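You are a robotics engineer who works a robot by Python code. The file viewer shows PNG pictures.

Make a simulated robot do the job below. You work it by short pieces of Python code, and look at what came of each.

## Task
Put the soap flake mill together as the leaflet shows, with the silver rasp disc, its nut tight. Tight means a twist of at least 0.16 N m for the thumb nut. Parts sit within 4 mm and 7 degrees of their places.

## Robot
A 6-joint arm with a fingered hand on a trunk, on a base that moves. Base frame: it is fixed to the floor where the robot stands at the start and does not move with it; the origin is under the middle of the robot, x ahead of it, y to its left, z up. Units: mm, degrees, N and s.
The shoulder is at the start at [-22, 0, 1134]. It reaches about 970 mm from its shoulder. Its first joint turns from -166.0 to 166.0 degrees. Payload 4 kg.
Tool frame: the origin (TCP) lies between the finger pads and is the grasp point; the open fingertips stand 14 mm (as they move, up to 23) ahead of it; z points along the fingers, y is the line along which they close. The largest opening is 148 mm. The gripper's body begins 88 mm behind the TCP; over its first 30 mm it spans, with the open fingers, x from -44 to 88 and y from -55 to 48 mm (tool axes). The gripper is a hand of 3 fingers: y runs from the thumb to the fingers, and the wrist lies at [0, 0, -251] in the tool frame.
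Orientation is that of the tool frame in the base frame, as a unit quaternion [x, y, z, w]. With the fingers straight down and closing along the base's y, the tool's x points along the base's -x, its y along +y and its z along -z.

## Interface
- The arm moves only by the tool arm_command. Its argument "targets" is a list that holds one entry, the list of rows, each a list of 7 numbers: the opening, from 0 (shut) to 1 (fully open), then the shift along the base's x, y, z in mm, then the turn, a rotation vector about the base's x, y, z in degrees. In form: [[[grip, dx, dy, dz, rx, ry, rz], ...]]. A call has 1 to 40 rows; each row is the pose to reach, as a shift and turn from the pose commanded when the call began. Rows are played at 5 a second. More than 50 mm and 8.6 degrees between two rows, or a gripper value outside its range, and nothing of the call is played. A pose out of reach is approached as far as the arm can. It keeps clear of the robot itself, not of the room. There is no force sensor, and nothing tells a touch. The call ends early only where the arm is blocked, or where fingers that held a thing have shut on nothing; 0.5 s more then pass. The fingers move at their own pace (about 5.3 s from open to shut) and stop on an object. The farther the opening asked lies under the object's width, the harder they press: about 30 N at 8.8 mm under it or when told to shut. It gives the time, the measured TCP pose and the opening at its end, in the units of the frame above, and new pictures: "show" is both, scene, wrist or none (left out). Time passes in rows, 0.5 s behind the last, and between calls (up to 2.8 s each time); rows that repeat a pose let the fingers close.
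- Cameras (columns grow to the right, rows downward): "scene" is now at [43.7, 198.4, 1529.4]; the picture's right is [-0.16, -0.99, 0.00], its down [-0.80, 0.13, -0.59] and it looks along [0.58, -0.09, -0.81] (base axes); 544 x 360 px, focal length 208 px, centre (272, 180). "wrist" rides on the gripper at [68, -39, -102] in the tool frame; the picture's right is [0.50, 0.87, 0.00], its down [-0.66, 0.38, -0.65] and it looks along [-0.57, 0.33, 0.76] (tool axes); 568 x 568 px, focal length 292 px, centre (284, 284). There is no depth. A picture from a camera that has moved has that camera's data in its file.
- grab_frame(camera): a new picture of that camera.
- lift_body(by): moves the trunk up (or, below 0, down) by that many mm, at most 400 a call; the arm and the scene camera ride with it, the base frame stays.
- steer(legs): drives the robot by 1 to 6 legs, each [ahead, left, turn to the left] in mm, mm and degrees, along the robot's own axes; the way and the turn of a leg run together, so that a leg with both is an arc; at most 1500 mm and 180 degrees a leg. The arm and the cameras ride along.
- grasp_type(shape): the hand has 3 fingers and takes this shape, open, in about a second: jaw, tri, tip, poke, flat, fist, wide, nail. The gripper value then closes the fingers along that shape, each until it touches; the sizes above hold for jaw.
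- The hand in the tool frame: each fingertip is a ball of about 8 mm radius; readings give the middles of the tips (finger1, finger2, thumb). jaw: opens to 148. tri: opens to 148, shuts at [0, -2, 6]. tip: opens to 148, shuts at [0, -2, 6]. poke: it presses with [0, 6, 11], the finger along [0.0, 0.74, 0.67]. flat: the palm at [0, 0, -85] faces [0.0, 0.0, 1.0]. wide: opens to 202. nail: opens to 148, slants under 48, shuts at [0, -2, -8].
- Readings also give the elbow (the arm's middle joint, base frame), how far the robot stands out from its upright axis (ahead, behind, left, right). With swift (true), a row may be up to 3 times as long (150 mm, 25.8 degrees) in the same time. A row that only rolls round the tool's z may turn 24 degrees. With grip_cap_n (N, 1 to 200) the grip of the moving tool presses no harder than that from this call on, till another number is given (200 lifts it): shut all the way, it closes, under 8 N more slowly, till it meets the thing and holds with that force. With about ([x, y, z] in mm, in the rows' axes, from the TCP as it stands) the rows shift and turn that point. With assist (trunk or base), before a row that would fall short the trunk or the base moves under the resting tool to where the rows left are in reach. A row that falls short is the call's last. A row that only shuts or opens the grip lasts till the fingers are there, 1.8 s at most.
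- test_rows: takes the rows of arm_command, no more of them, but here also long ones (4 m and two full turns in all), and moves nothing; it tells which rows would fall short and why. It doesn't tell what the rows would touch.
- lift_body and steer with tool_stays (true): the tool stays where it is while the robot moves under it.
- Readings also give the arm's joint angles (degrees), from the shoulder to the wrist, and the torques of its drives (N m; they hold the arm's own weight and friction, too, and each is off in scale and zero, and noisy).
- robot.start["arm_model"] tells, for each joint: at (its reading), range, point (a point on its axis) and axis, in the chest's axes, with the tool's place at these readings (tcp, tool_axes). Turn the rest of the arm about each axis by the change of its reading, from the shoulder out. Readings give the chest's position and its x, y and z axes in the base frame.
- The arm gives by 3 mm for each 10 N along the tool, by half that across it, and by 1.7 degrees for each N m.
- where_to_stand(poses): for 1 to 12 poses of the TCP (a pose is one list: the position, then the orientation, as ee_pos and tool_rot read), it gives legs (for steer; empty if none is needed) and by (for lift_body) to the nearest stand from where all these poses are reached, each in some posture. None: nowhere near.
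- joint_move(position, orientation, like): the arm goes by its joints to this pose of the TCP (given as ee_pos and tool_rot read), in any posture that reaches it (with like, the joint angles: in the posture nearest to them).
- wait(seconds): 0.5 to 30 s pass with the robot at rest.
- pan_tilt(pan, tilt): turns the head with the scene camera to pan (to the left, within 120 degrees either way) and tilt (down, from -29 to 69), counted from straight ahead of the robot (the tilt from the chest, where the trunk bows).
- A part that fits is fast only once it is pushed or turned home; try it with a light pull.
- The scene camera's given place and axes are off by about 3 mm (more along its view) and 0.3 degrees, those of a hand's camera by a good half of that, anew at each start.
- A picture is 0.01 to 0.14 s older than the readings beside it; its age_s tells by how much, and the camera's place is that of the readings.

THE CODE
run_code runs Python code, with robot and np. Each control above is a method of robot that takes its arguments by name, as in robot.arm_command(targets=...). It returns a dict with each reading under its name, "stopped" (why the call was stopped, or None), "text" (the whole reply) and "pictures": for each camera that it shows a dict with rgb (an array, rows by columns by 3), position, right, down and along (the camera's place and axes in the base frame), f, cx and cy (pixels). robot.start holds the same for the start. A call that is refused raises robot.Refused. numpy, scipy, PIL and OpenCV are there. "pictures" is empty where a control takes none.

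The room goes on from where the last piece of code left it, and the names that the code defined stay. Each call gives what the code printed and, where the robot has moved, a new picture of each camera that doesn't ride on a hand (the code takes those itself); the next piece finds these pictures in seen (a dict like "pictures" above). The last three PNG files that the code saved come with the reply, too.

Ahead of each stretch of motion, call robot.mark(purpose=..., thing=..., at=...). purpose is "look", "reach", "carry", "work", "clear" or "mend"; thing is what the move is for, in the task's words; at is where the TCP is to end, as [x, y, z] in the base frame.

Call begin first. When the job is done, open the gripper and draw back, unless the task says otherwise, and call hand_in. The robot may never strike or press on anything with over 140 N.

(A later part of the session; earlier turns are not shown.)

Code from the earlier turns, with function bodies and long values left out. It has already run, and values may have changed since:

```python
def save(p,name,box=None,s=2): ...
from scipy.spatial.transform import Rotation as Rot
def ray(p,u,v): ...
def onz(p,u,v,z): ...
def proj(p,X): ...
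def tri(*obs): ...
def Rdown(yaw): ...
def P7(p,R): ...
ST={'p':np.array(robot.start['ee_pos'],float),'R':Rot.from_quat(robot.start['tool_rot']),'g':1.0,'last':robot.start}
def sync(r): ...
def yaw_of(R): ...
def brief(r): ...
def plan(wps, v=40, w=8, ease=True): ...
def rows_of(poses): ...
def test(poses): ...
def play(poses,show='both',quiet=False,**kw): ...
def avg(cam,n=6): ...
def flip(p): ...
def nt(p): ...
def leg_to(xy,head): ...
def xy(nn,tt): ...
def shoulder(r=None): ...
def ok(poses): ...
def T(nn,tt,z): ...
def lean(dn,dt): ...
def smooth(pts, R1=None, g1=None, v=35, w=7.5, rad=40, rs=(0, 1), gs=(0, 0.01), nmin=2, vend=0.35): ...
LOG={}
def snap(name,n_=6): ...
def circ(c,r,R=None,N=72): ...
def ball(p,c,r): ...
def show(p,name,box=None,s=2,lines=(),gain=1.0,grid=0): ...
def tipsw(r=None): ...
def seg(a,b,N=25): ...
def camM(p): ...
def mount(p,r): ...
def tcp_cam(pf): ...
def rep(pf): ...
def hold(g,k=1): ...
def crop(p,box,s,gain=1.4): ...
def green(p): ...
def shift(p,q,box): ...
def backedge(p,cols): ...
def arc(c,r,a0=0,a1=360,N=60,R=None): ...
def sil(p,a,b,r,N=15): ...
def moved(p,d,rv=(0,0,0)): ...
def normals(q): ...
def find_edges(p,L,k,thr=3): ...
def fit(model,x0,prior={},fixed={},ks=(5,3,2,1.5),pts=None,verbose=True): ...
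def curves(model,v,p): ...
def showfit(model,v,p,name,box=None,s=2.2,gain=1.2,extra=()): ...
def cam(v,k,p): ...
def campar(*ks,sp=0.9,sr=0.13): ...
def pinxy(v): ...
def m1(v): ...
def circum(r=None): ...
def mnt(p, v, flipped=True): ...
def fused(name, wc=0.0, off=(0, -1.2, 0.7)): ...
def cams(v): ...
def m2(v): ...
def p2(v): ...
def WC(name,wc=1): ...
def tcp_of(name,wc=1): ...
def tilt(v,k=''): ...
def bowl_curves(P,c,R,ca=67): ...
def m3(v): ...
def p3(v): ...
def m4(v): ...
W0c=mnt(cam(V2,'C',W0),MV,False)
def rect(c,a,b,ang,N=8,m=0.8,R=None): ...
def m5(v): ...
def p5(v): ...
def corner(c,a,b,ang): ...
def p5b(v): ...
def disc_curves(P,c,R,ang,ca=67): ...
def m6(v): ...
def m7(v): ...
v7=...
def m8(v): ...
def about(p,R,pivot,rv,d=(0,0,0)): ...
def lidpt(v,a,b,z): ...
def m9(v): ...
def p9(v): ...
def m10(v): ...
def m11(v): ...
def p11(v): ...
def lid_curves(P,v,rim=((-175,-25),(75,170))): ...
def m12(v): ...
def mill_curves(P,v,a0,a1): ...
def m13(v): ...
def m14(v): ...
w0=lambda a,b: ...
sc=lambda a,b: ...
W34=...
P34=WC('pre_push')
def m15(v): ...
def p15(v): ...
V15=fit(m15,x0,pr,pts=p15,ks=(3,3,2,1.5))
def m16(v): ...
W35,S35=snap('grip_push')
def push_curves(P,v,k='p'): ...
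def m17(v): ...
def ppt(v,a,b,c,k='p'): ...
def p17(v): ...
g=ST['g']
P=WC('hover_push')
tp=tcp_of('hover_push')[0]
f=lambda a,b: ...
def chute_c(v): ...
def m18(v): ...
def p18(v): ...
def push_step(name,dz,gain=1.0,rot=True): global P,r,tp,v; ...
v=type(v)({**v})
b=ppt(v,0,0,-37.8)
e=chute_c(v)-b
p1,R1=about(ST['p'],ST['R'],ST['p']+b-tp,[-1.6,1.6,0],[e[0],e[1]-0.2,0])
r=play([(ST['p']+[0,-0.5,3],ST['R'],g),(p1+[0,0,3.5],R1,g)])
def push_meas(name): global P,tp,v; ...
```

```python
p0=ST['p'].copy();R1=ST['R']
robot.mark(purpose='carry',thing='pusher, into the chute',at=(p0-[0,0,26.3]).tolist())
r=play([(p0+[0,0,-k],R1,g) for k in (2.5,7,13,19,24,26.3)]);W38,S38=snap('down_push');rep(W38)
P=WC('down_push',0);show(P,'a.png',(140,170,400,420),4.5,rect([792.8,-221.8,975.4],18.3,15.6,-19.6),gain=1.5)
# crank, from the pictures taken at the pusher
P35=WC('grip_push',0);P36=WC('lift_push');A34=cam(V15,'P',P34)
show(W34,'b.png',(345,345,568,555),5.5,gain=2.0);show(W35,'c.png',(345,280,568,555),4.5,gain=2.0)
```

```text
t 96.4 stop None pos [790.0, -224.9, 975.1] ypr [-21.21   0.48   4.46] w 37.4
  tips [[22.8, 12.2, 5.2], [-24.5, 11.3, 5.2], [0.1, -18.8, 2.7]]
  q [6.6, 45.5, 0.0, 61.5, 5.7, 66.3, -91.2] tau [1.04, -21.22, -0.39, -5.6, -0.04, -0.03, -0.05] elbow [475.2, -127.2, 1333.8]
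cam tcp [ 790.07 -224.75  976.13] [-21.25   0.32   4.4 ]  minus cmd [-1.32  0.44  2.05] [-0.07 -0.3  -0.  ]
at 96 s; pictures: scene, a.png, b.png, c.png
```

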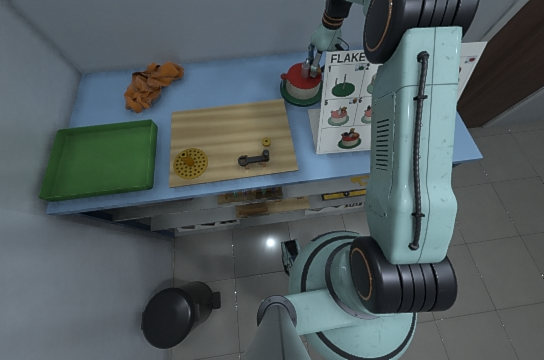

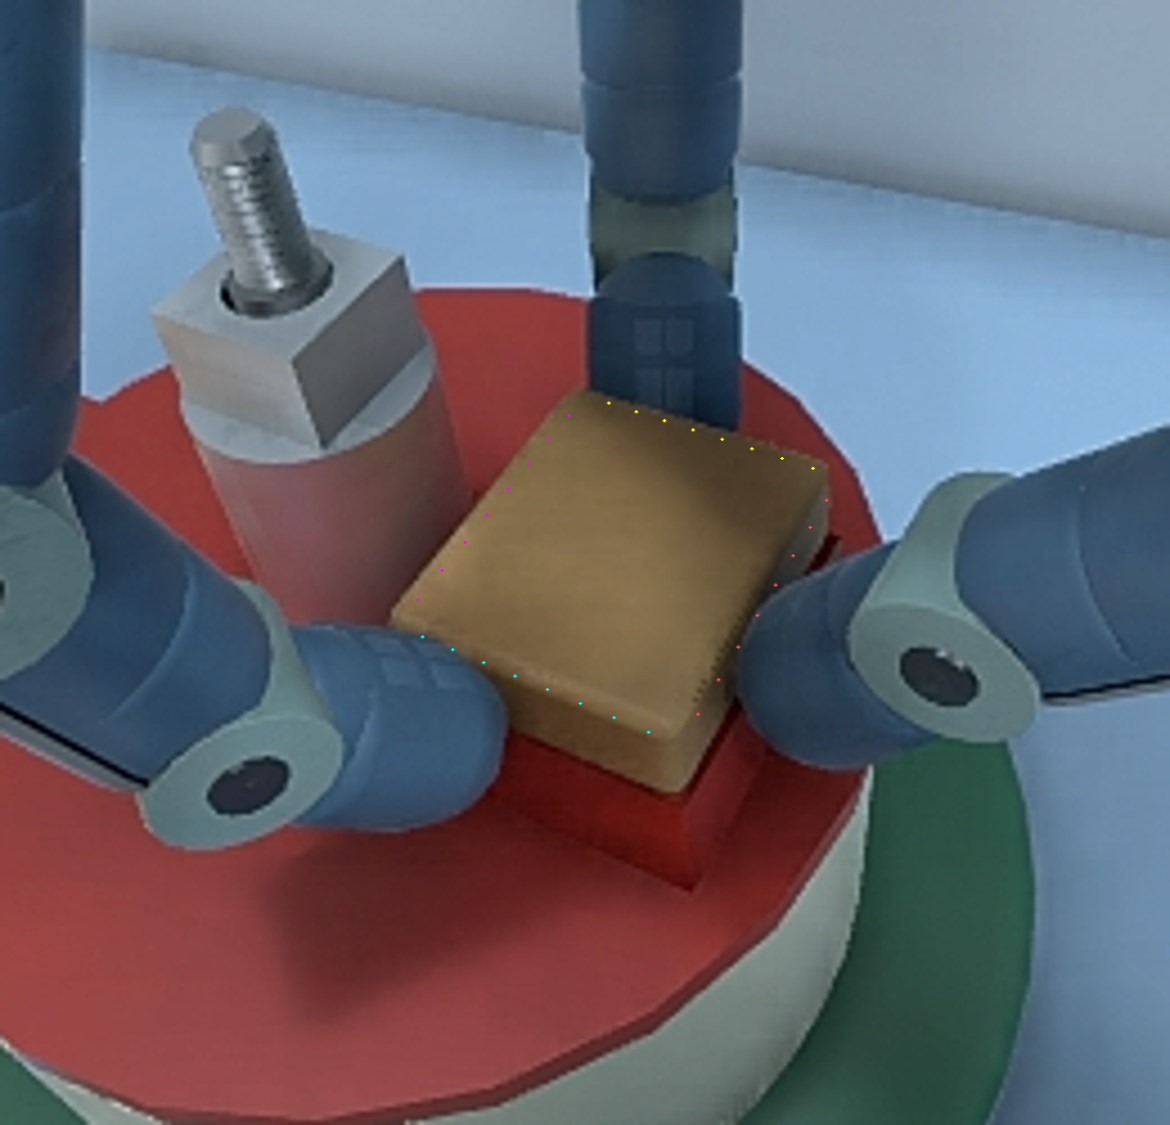

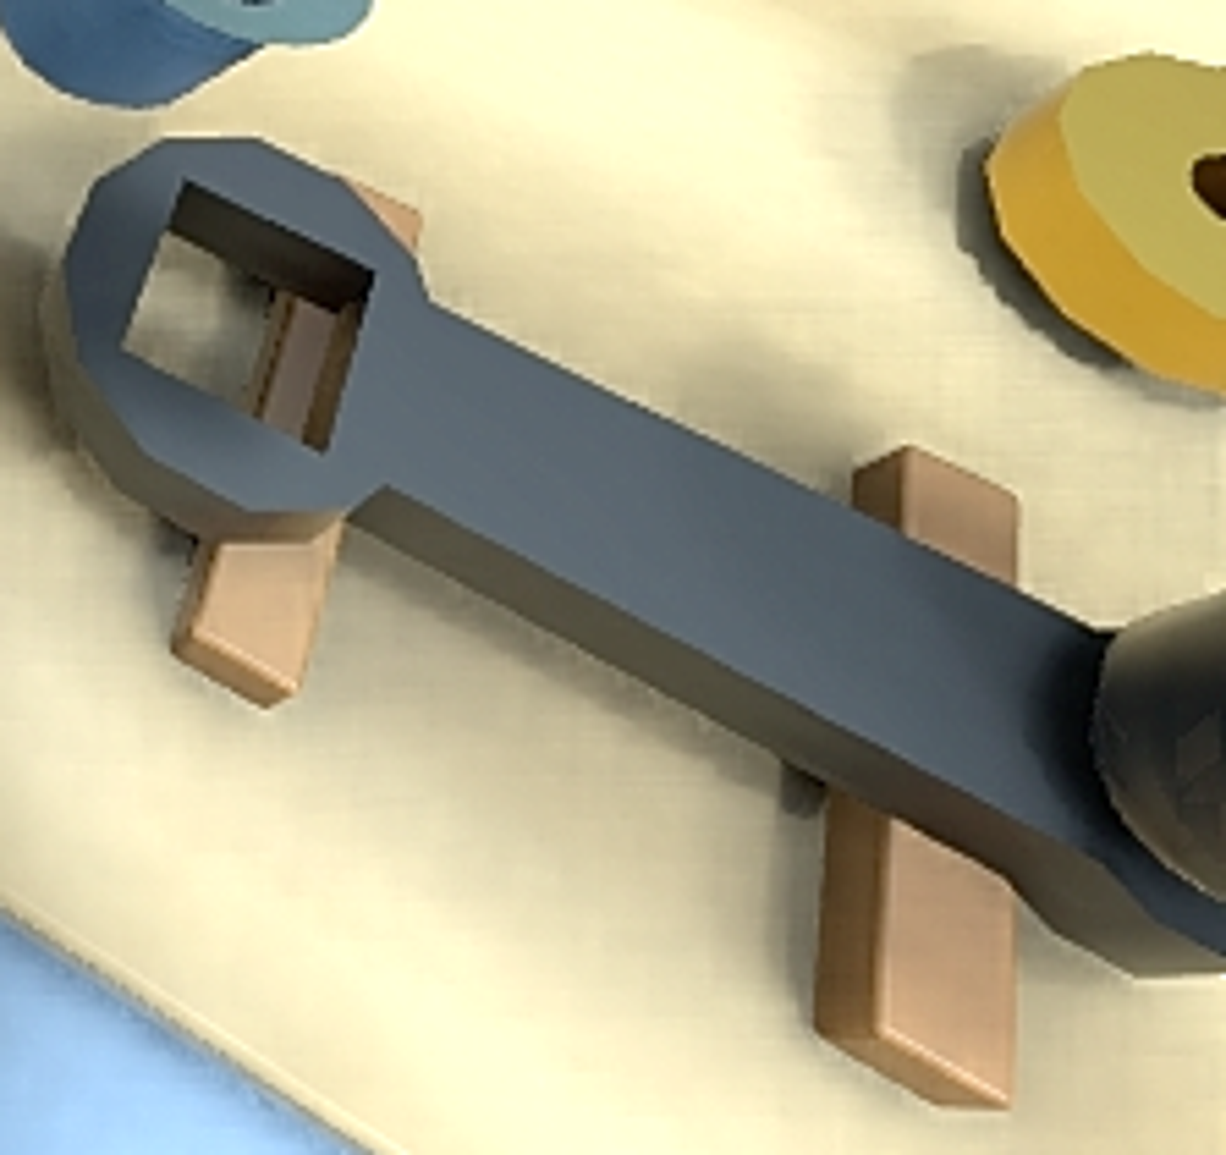

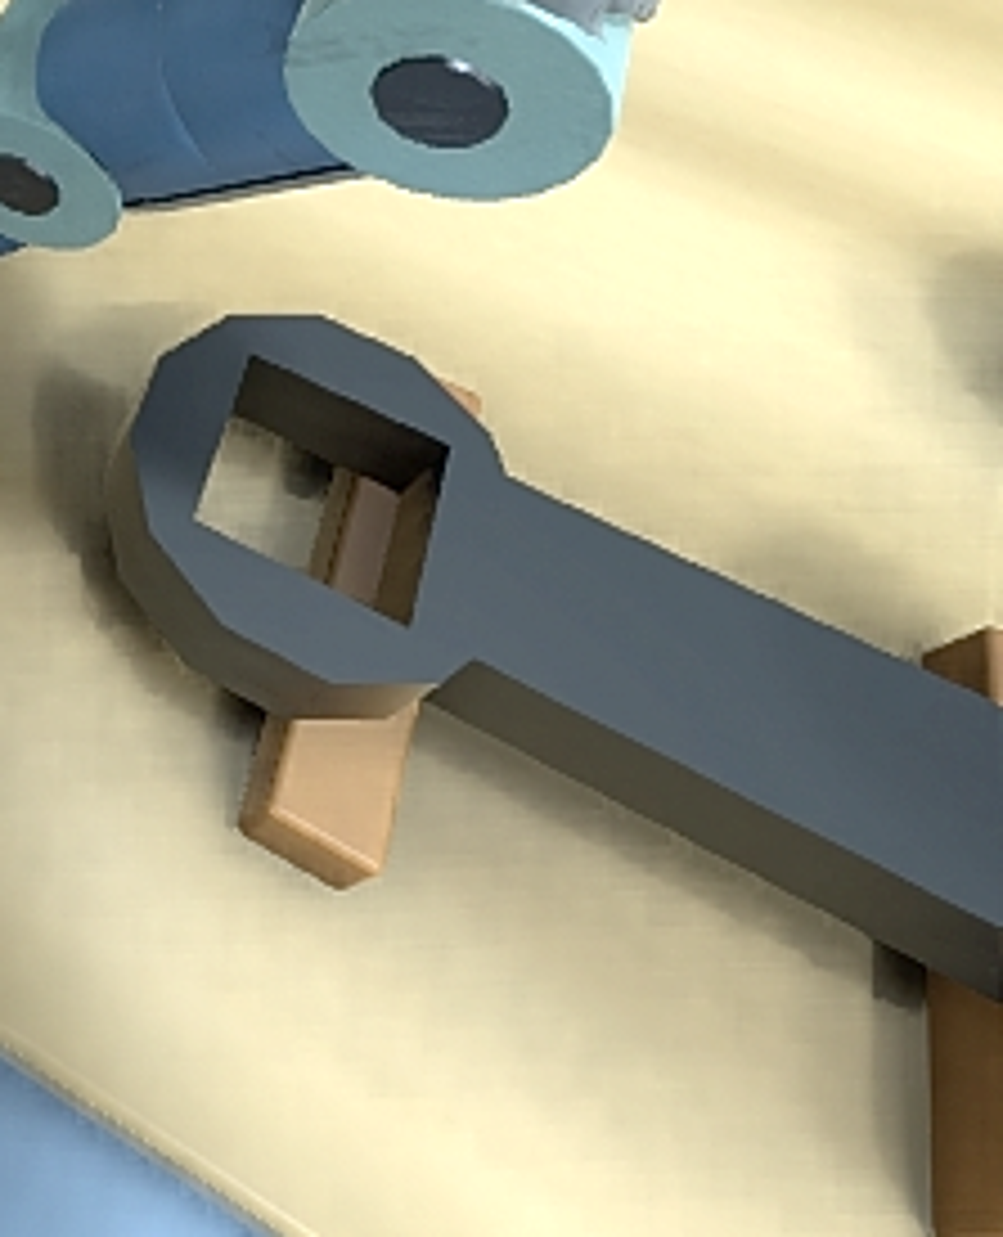

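```python
def cpt(v,a,b,c): return np.array([v.kx,v.ky,v.kz])+(tilt(v,'k')*Rot.from_euler('z',v.kang,degrees=True)).apply([a,b,c])
def m19(v):
    o=[]
    for P in (A34,cam(v,'Q',P35)):
        o+=[(P,L) for L in rect(cpt(v,0,0,0),v.h,v.h,v.kang,10)]
        o+=[(P,seg(cpt(v,18,s*v.w,z),cpt(v,48,s*v.w,z),15)) for s,z in ((1,0),(-1,0),(-1,-v.th))]+[(P,arc(cpt(v,0,0,0),v.R,v.kang+70,v.kang+180,20))]
    return o
def p19(v):
    Q=cam(v,'Q',P35);f=lambda a,b:(345+a/5.5,345+b/5.5);h=lambda a,b:(345+a/4.5,280+b/4.5)
    return [(A34,cpt(v,-v.h,v.h,0),f(185,179),.5),(A34,cpt(v,v.h,-v.h,0),f(326,453),.5),(Q,cpt(v,-v.h,v.h,0),h(251,355),.5),(Q,cpt(v,v.h,-v.h,0),h(411,627),.5),(W0c,cpt(v,0,0,0),(270+603/12,295+540/12),.5)]
x0,pr=campar('Q');x0.update(kx=586,ky=135,kz=913,kang=255.6,h=9.6,w=9,th=12,R=17.5)
V19=fit(m19,x0,pr,fixed=dict(krx=0,kry=0),pts=p19,ks=(0.3,3,2,1.5))
GK=cpt(V19,0,0,0)*[1,1,0]
p0=ST['p'].copy();R1=ST['R'];Rz=Rdown(-21)
robot.mark(purpose='clear',thing='pusher',at=[p0[0],p0[1],1026])
r=play([(p0,R1,54/148)]+[(p0+[0,0,k],Rz if k>25 else R1,56/148) for k in (8,22,38,52)],quiet=True);W39,S39=snap('off_push')
ps=smooth([p0+[0,0,78],T(818,170,1045),GK+[0,0,995],GK+[0,0,950]],Rdown(V19.kang-210),52/148,v=34,rad=32,rs=(0.25,0.9),vend=0.25);print(len(ps))
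o,x=ok(ps);print(x)
if o:
    robot.mark(purpose='reach',thing='crank, by its hub',at=[GK[0],GK[1],913])
    r=play(ps);W40,S40=snap('pre_crank');rep(W40)
    show(W39,'a.png',(100,220,440,568),2.6,gain=1.4);show(W40,'b.png',None,2.2,gain=1.3)
```

```text
Qx=1.23(0.35) Qy=0.65(0.32) Qz=0.89(0.49) Qa=0.02(0.12) Qb=-0.08(0.12) Qc=0.03(0.11) kx=585.41(0.44) ky=134.39(0.26) kz=913.86(1.00) kang=255.79(0.12) h=9.39(0.07) w=9.10(0.08) th=12.07(0.22) R=17.28(0.15)
19
every row is in reach
t 102.6 stop None pos [585.7, 135.8, 948.6] ypr [45.54  0.15 -0.06] w 51.1
  tips [[29.1, 16.9, 5.4], [-29.0, 17.3, 5.9], [0.3, -34.4, 5.4]]
  q [-35.2, 20.7, 0.0, 116.2, -6.8, 37.6, -108.7] tau [-0.23, -15.7, -0.4, -4.9, -0.09, -0.15, -0.01] elbow [372.4, 31.6, 1451.9]
cam tcp [584.78 134.96 949.9 ] [45.44  0.06 -0.04]  minus cmd [-0.62  0.57 -0.1 ] [-0.07  0.01 -0.34]
at 103 s; pictures: scene, a.png, b.png
```

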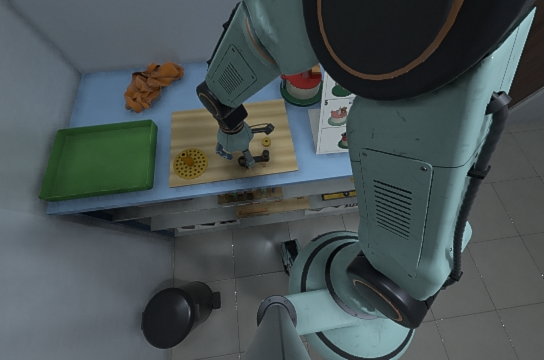

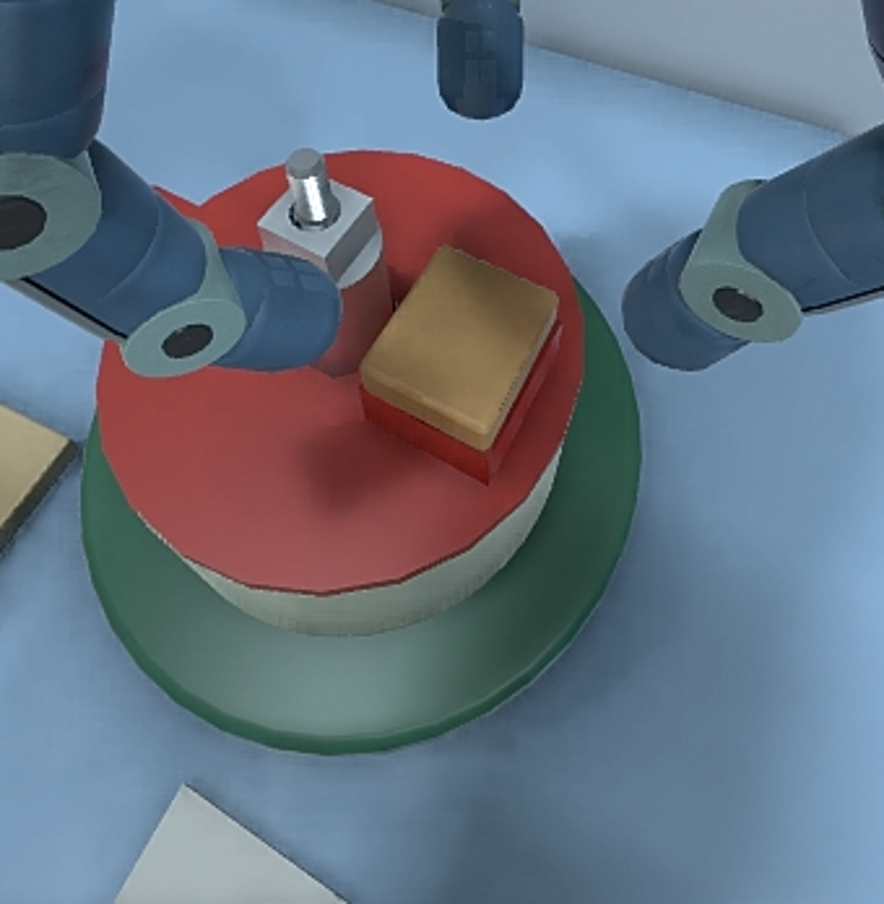

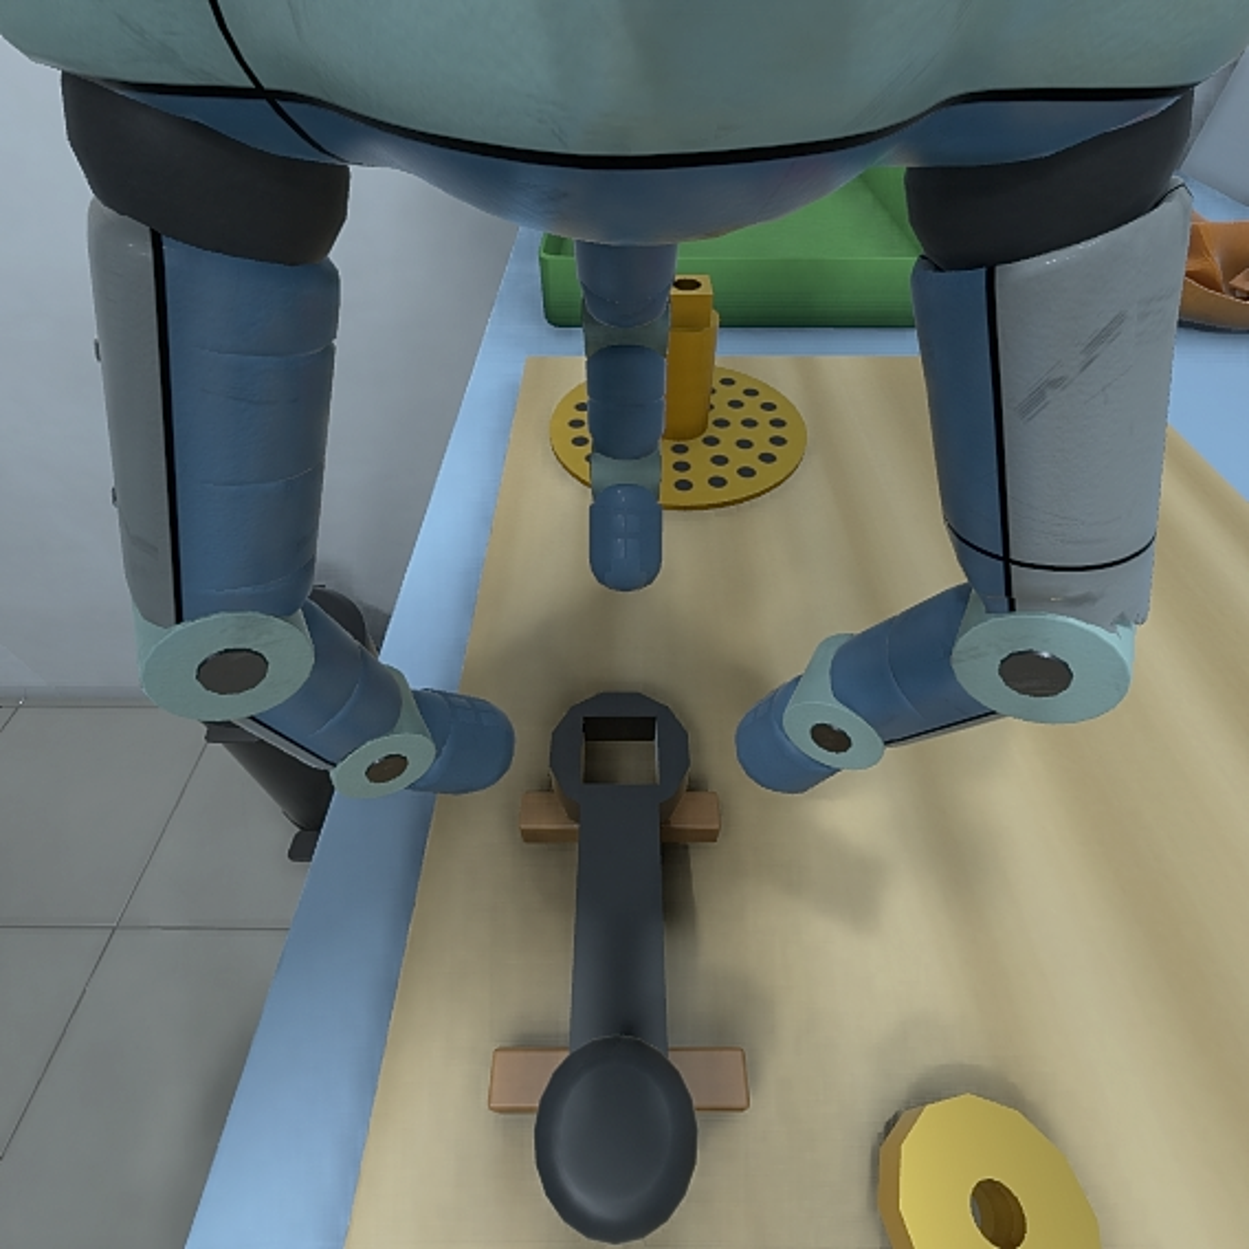

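```python
P40=WC('pre_crank');tp=tcp_of('pre_crank')[0]
def m20(v):
    P=cam(v,'P',P40)
    return m19(v)+[(P,L) for L in rect(cpt(v,0,0,0),v.h,v.h,v.kang,10)]+[(P,seg(cpt(v,22,s*v.w,0),cpt(v,52,s*v.w,0),15)) for s in (1,-1)]+[(P,arc(cpt(v,0,0,0),v.R,v.kang+100,v.kang+260,24)),(P,seg(cpt(v,-v.h,-7,-v.th),cpt(v,-v.h,7,-v.th),8)),(P,arc(cpt(v,v.L,0,v.kh),v.kr,N=40))]
x0,pr=campar('Q','P',sp=0.8);x0.update({k:V19[k] for k in V19 if k not in('krx','kry')});x0.update(L=75,kh=31,kr=10);pr.update(kh=(31,1))
V20=fit(m20,x0,pr,fixed=dict(krx=0,kry=0),pts=p19,ks=(5,3,2,1.5))
tt_=tp+[V20.Px,V20.Py,V20.Pz];print('true tcp',tt_,'cmd',ST['p'])
showfit(m20,V20,W40,'b.png',(200,300,370,568),4,gain=1.8)
GK=ST['p']+cpt(V20,0,0,0)-tt_+[0,0,0.3];print(GK)
Rz=ST['R']
if np.linalg.norm(GK-[585,134,914])<4:
    ps=smooth([GK],Rz,48/148,v=13)+[(GK,Rz,20/148)]*2
    r=play(ps,grip_cap_n=16);W41,S41=snap('grip_crank');rep(W41)
    show(W41,'a.png',(140,200,430,568),3.4,gain=1.6)
```

```text
Qx=1.29(0.33) Qy=0.56(0.31) Qz=0.74(0.46) Qa=0.04(0.11) Qb=-0.10(0.12) Qc=0.01(0.10) Px=1.63(0.35) Py=0.35(0.60) Pz=0.98(0.55) Pa=0.07(0.12) Pb=-0.06(0.11) Pc=0.04(0.10) kx=585.31(0.32) ky=134.44(0.19) kz=914.13(0.73) kang=255.67(0.10) h=9.36(0.06) w=9.05(0.06) th=12.01(0.17) R=17.21(0.11) L=75.23(0.42) kh=31.06(1.00) kr=10.69(0.13)
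true tcp [586.93 135.   950.72] cmd [585.41 134.39 950.  ]
[583.78 133.83 913.72]
t 104.8 stop None pos [582.8, 130.2, 914.4] ypr [45.54  0.34 -0.23] w 37.0
  tips [[23.9, 15.3, 5.4], [-5.8, 5.0, -1.7], [0.0, -26.6, 5.3]]
  q [-34.7, 24.5, 0.0, 117.8, -8.1, 32.3, -107.9] tau [-3.6, -14.11, -0.59, -4.45, 0.84, -0.67, 0.12] elbow [389.7, 38.5, 1436.1]
cam tcp [581.74 129.94 914.8 ] [45.61  0.26 -0.14]  minus cmd [-2.04 -3.89  1.08] [-0.28  0.08 -0.18]
at 105 s; pictures: scene, b.png, a.png
```

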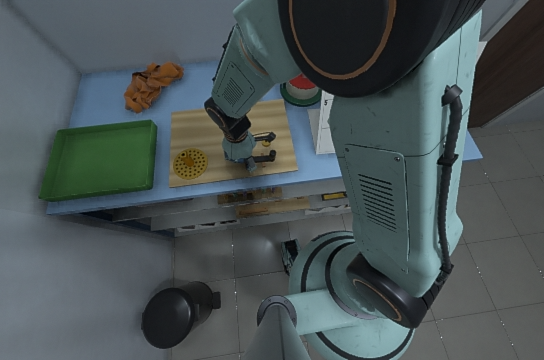

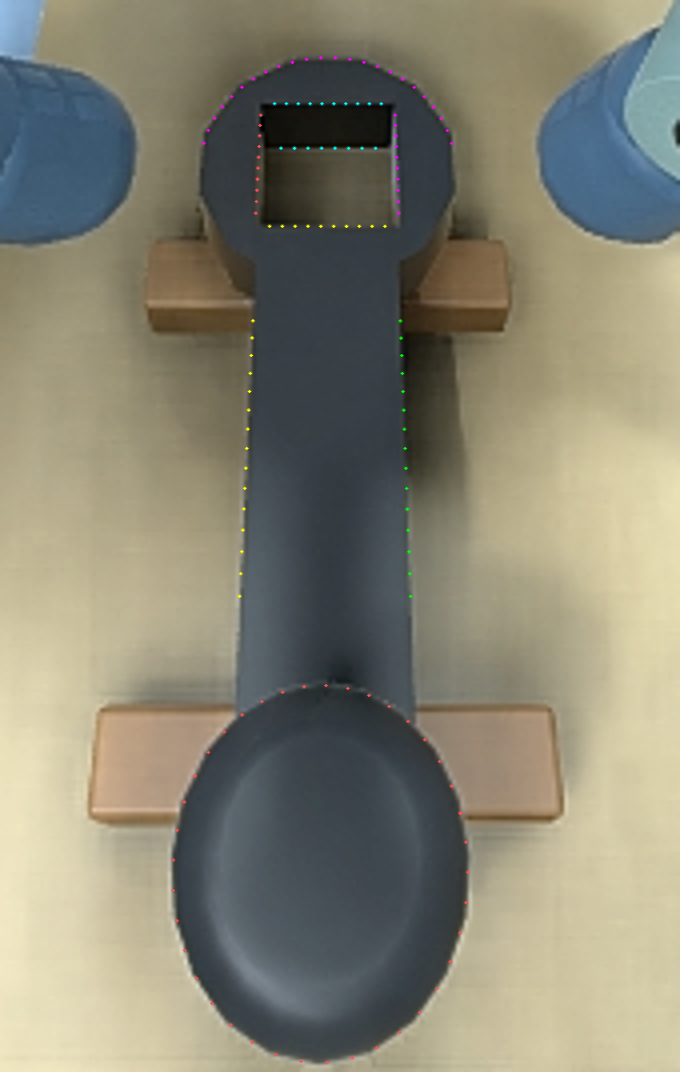

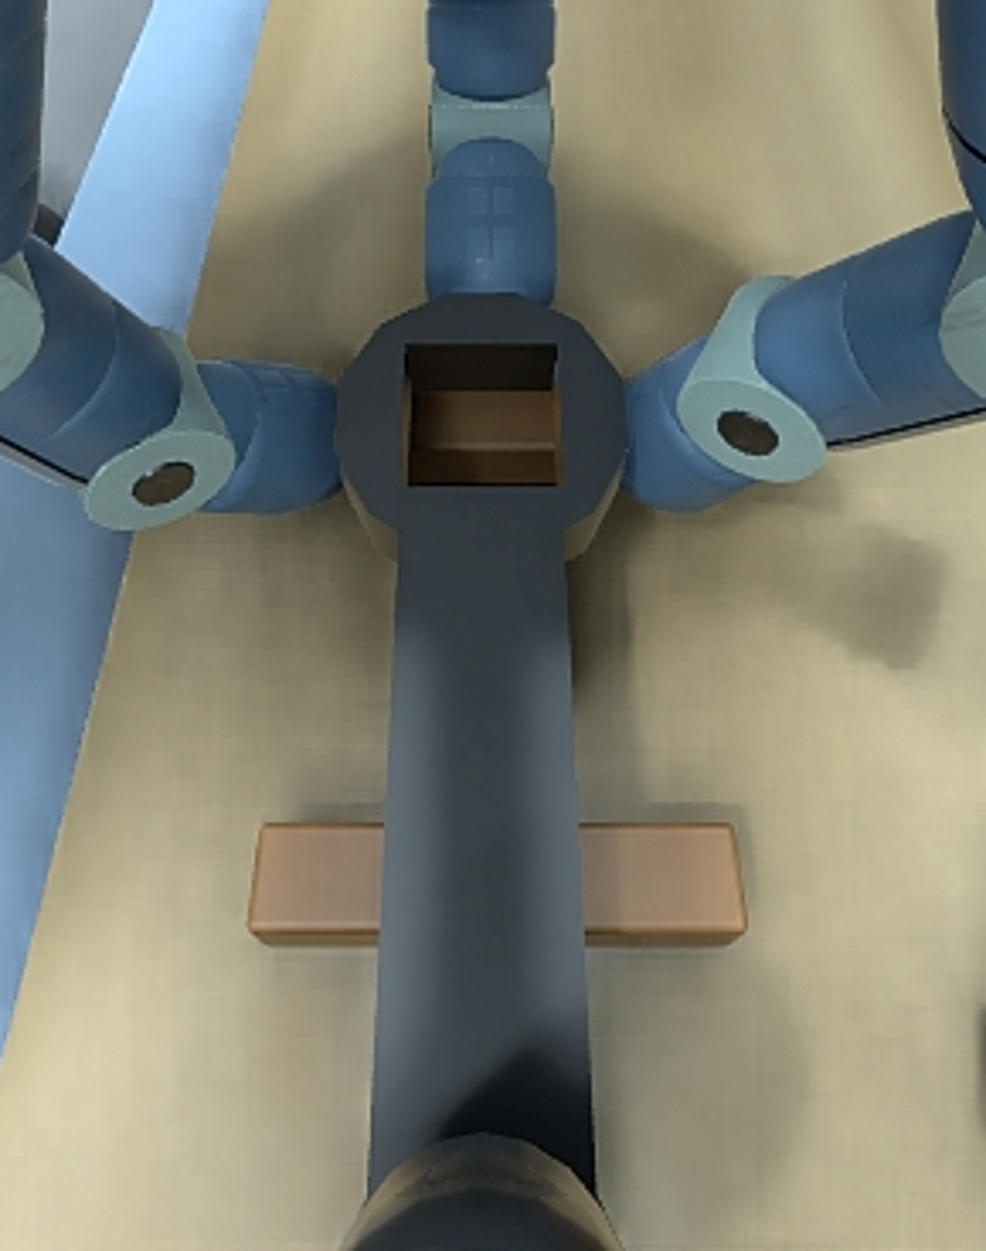

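```python
P=WC('grip_crank',0);tp=tcp_of('grip_crank',0)[0];print(tp)
def crank_curves(P,v):
    K=V20;R=tilt(v,'k')*Rot.from_euler('z',v.kang,degrees=True)
    return [(P,L) for L in rect(cpt(v,0,0,0),K.h,K.h,0,10,R=R)]+[(P,seg(cpt(v,22,s*K.w,0),cpt(v,52,s*K.w,0),15)) for s in (1,-1)]+[(P,arc(cpt(v,0,0,0),K.R,100,260,24,R)),(P,arc(cpt(v,K.L,0,K.kh),K.kr,N=40,R=R))]
def m21(v): return crank_curves(P,v)
c0=onz(P,140+482/3.4,200+411/3.4,914);print(c0)
v=fit(m21,dict(kx=c0[0],ky=c0[1],kz=914,krx=0,kry=0,kang=256),ks=(6,4,3,1.5))
print('moved',nt(cpt(v,0,0,0))-nt(cpt(V20,0,0,0)))
PP=cam(V20,'P',P40)
for a,b in ((150,240),(508,240),(145,305),(512,305)): print('rest',nt(onz(PP,200+a/4,300+b/4,901.5))-nt(cpt(v,0,0,0)))
showfit(m21,v,W41,'a.png',(140,200,430,568),2.6,gain=1.6)
```

```text
[582.27 130.07 914.6 ]
[577.92 118.35 914.  ]
kx=577.93(0.13) ky=118.65(0.24) kz=915.87(0.35) krx=0.25(0.36) kry=-0.71(0.36) kang=255.96(0.20)
moved [ -3.19 -17.13   1.74]
rest [-21.75  12.03 -14.37]
rest [ 28.5   12.23 -14.37]
rest [-21.4    2.55 -14.37]
rest [ 28.15   2.75 -14.37]
at 105 s; pictures: a.png
```

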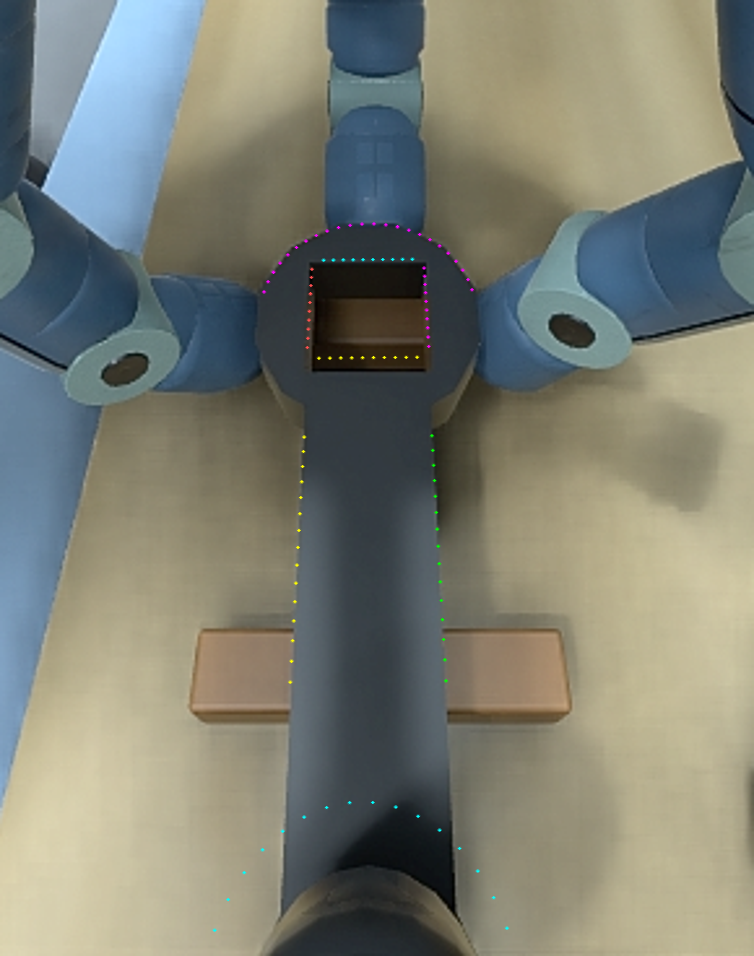

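```python
p0=ST['p'].copy();GK=np.array([577.7,117.2,913.4])
robot.mark(purpose='mend',thing='crank, new grip on its hub',at=GK.tolist())
go=52/148
ps=[(p0,Rz,go),(p0+[0,0,4],Rz,go),((p0+GK)/2+[0,0,4.5],Rz,go),(GK+[0,0,3],Rz,go),(GK,Rz,go)]
r=play(ps);W42,S42=snap('re_crank');rep(W42)
P=WC('re_crank');tp=tcp_of('re_crank')[0];print(tp)
def crank_curves(P,v):
    K=V20;R=tilt(v,'k')*Rot.from_euler('z',v.kang,degrees=True)
    return [(P,L) for L in rect(cpt(v,0,0,0),K.h,K.h,0,10,R=R)]+[(P,seg(cpt(v,22,s*K.w,0),cpt(v,56,s*K.w,0),18)) for s in (1,-1)]+[(P,arc(cpt(v,0,0,0),K.R,100,260,24,R))]
v=fit(m21,dict(kx=577.6,ky=117.3,kz=913.5,kang=256),fixed=dict(krx=0,kry=0),prior=dict(kz=(913.5,.7)),ks=(5,3,2,1.5))
showfit(m21,v,W42,'a.png',(140,200,430,568),3,gain=1.6,extra=[arc(cpt(v,V20.L,0,V20.kh),V20.kr,N=40)])
```

```text
t 106.9 stop None pos [577.5, 114.9, 913.0] ypr [45.54  0.    0.  ] w 51.6
  tips [[29.8, 16.7, 6.4], [-29.2, 17.0, 6.2], [0.1, -34.2, 5.9]]
  q [-32.8, 23.5, 0.0, 119.9, -7.5, 31.0, -110.1] tau [-0.39, -15.77, -0.33, -4.57, -0.14, -0.02, 0.05] elbow [384.9, 29.8, 1442.9]
cam tcp [577.1  115.1  913.28] [45.58  0.18 -0.  ]  minus cmd [-0.6  -2.1  -0.12] [-0.13  0.13 -0.21]
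[577.43 115.33 913.46]
kx=578.90(0.11) ky=116.89(0.27) kz=913.37(0.32) kang=255.55(0.12)
at 107 s; pictures: scene, a.png
```

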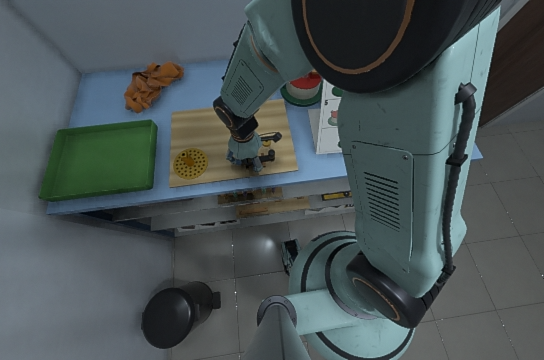

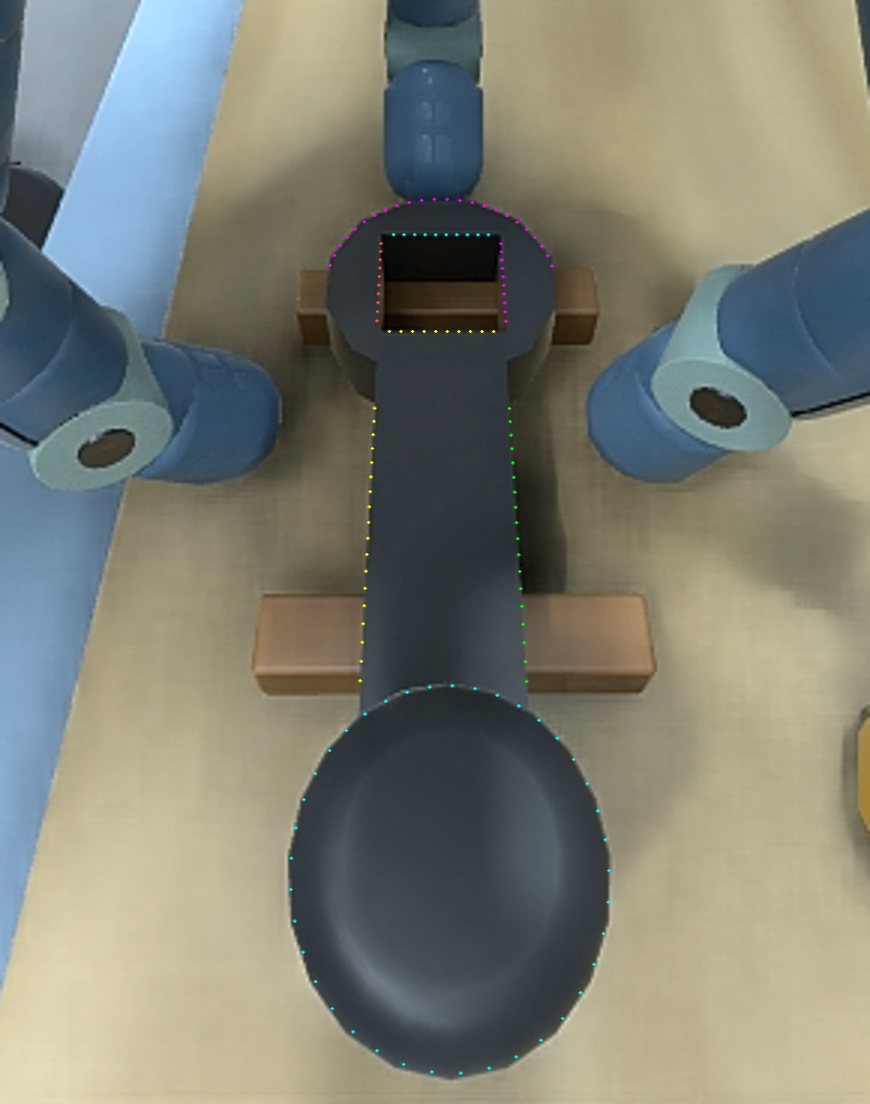

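```python
GK=GK+[1.2,0.9,-0.5];g=20/148
r=play([(GK,Rz,g)]*3,grip_cap_n=16);W43,S43=snap('grip_crank2');print(circum())
def crank_curves(P,v):
    K=V20;R=tilt(v,'k')*Rot.from_euler('z',v.kang,degrees=True)
    return [(P,L) for L in rect(cpt(v,0,0,0),K.h,K.h,0,10,R=R)]+[(P,seg(cpt(v,22,s*K.w,0),cpt(v,56,s*K.w,0),18)) for s in (1,-1)]+[(P,arc(cpt(v,0,0,0),K.R,100,260,24,R)),(P,arc(cpt(v,K.L,0,K.kh),K.kr,N=30,R=R))]
P=WC('grip_crank2',0);tp=tcp_of('grip_crank2',0)[0];print(tp)
v=fit(m21,dict(kx=tp[0],ky=tp[1],kz=913.5,krx=0,kry=0,kang=255.6),ks=(8,6,4,3,1.5))
c,rr=circum()
if np.linalg.norm(c)<3 and rr<24.5:
    robot.mark(purpose='carry',thing='crank, onto the square',at=[805.5,-188,997])
    r=play([(GK+[0,0,k],Rz,g) for k in (4,14,28)]);W44,S44=snap('lift_crank')
    P=WC('lift_crank');tp2=tcp_of('lift_crank')[0];d=tp2-tp;tp=tp2;print(tp)
    v=fit(m21,{**v,'kx':v.kx+d[0],'ky':v.ky+d[1],'kz':v.kz+d[2]},ks=(10,6,4,3,1.5))
    showfit(m21,v,W44,'a.png',(140,200,430,568),3,gain=1.6)
else: showfit(m21,v,W43,'a.png',(140,200,430,568),3,gain=1.6)
```

```text
t 108.0 stop None pos [579.0, 117.6, 914.0] ypr [45.54  0.    0.  ] w 31.2
  tips [[19.4, 10.6, 4.9], [-19.0, 10.7, 4.7], [0.4, -22.3, 5.7]]
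  q [-32.9, 23.7, 0.0, 119.5, -7.5, 31.2, -110.0] tau [-0.26, -16.08, -0.45, -4.2, -0.06, -0.1, -0.03] elbow [388.4, 32.8, 1437.1]
(array([ 0.17, -0.23]), np.float64(22.0693704143953))
[578.71 117.67 913.75]
kx=578.59(0.08) ky=117.95(0.07) kz=915.23(0.10) krx=1.01(0.11) kry=-0.13(0.20) kang=255.09(0.12)
t 109.0 stop None pos [579.4, 119.1, 942.0] ypr [45.54  0.    0.  ] w 31.1
  tips [[19.4, 10.6, 4.9], [-19.0, 10.7, 4.7], [0.4, -22.3, 5.7]]
  q [-33.3, 20.1, 0.0, 118.8, -6.8, 35.4, -110.5] tau [-0.49, -15.02, -0.43, -5.16, -0.04, 0.02, -0.03] elbow [369.0, 26.3, 1454.9]
[579.06 118.09 941.98]
kx=578.93(0.09) ky=118.30(0.08) kz=943.46(0.11) krx=1.09(0.12) kry=0.16(0.21) kang=255.21(0.13)
at 109 s; pictures: scene, a.png
```

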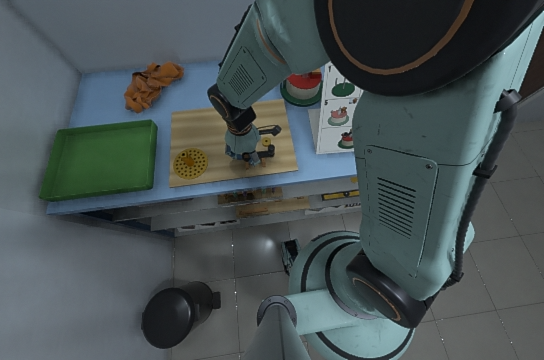

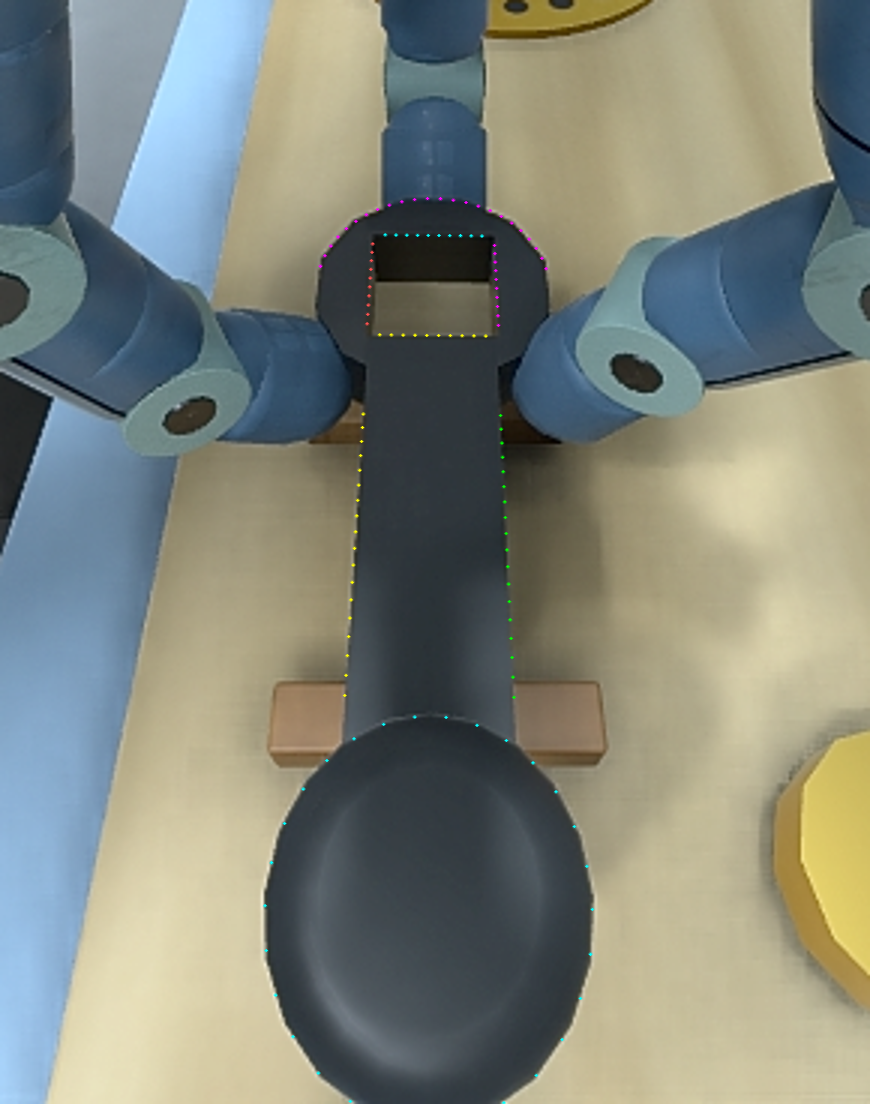

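```python
P38=WC('down_push',0);P39=WC('off_push')
def m22(v):
    o=[]
    for k,PP in (('P',P38),('Q',P39)):
        PP=cam(v,k,PP);o+=[(PP,arc([805.3,-188.2,v7.z-3],87.55,150,275,40)),(PP,arc([805.3,-188.2,v.zt],2.9,N=12))]+[(PP,L) for L in rect([v.sx,v.sy,v.sz],v.a,v.a,v.sa,12)]+[(PP,L) for L in sil(PP,[v.sx,v.sy,972],[v.sx,v.sy,984],13.5,6)]
    return o
x0,pr=campar('P','Q');x0.update(zt=1015.6,sx=805.8,sy=-187.6,sz=998,a=9,sa=70);pr.update(zt=(1015.7,.3),a=(9,.1))
V22=fit(m22,x0,pr,ks=(4,3,2,1.5))
Rk=tilt(v,'k')*Rot.from_euler('z',v.kang,degrees=True);Q=Rot.from_euler('z',V22.sa+90,degrees=True)*Rk.inv()
H=np.array([806.2,-187.0,1012.5])
ps=smooth([GK+[0,0,80],T(818,175,1046),[H[0],H[1],1046],H],Q*Rz,v=28,w=7,rad=20,rs=(0.05,0.8),vend=0.2);print(len(ps),yaw_of(Q*Rz))
print(np.array([np.r_[np.linalg.norm(p[:2]-H[:2]),p[2]-10.5] for p,_,_ in ps[-8:]]).T)
o,x=ok(ps);print(x)
if o and abs(V22.sa-70)<4:
    r=play(ps);W45,S45=snap('hover_crank');rep(W45)
    show(W45,'a.png',(140,200,430,568),3.4,gain=1.6);show(W45,'b.png',(235,245,335,345),11,gain=1.8)
```

```text
Px=0.12(0.34) Py=-1.47(0.32) Pz=0.63(0.28) Pa=-0.01(0.08) Pb=0.02(0.10) Pc=-0.06(0.12) Qx=0.01(0.42) Qy=0.26(0.36) Qz=0.71(0.30) Qa=-0.06(0.08) Qb=-0.03(0.10) Qc=0.01(0.13) zt=1015.74(0.24) sx=805.63(0.36) sy=-187.67(0.23) sz=998.08(0.42) a=9.03(0.05) sa=70.28(0.68)
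22 [-49.15   0.67  -0.87]
[[ 125.64   97.96   70.28   42.6    14.94    0.15    0.      0.  ]
 [1035.5  1035.5  1035.5  1035.5  1035.15 1021.37 1007.54 1002.  ]]
every row is in reach
t 113.7 stop None pos [807.3, -187.6, 1012.7] ypr [-48.93   0.5   -1.11] w 31.1
  tips [[20.5, 10.4, 4.8], [-19.0, 10.7, 4.7], [0.4, -22.3, 5.7]]
  q [0.9, 45.1, 0.0, 55.9, -0.6, 73.0, -55.4] tau [0.13, -24.35, -0.52, -7.01, -0.18, 0.0, 0.05] elbow [481.8, -100.0, 1332.3]
cam tcp [ 805.86 -188.58 1012.59] [-49.02   0.49  -1.1 ]  minus cmd [-0.34 -1.58  0.09] [-0.29  0.05  0.13]
at 114 s; pictures: scene, a.png, b.png
```

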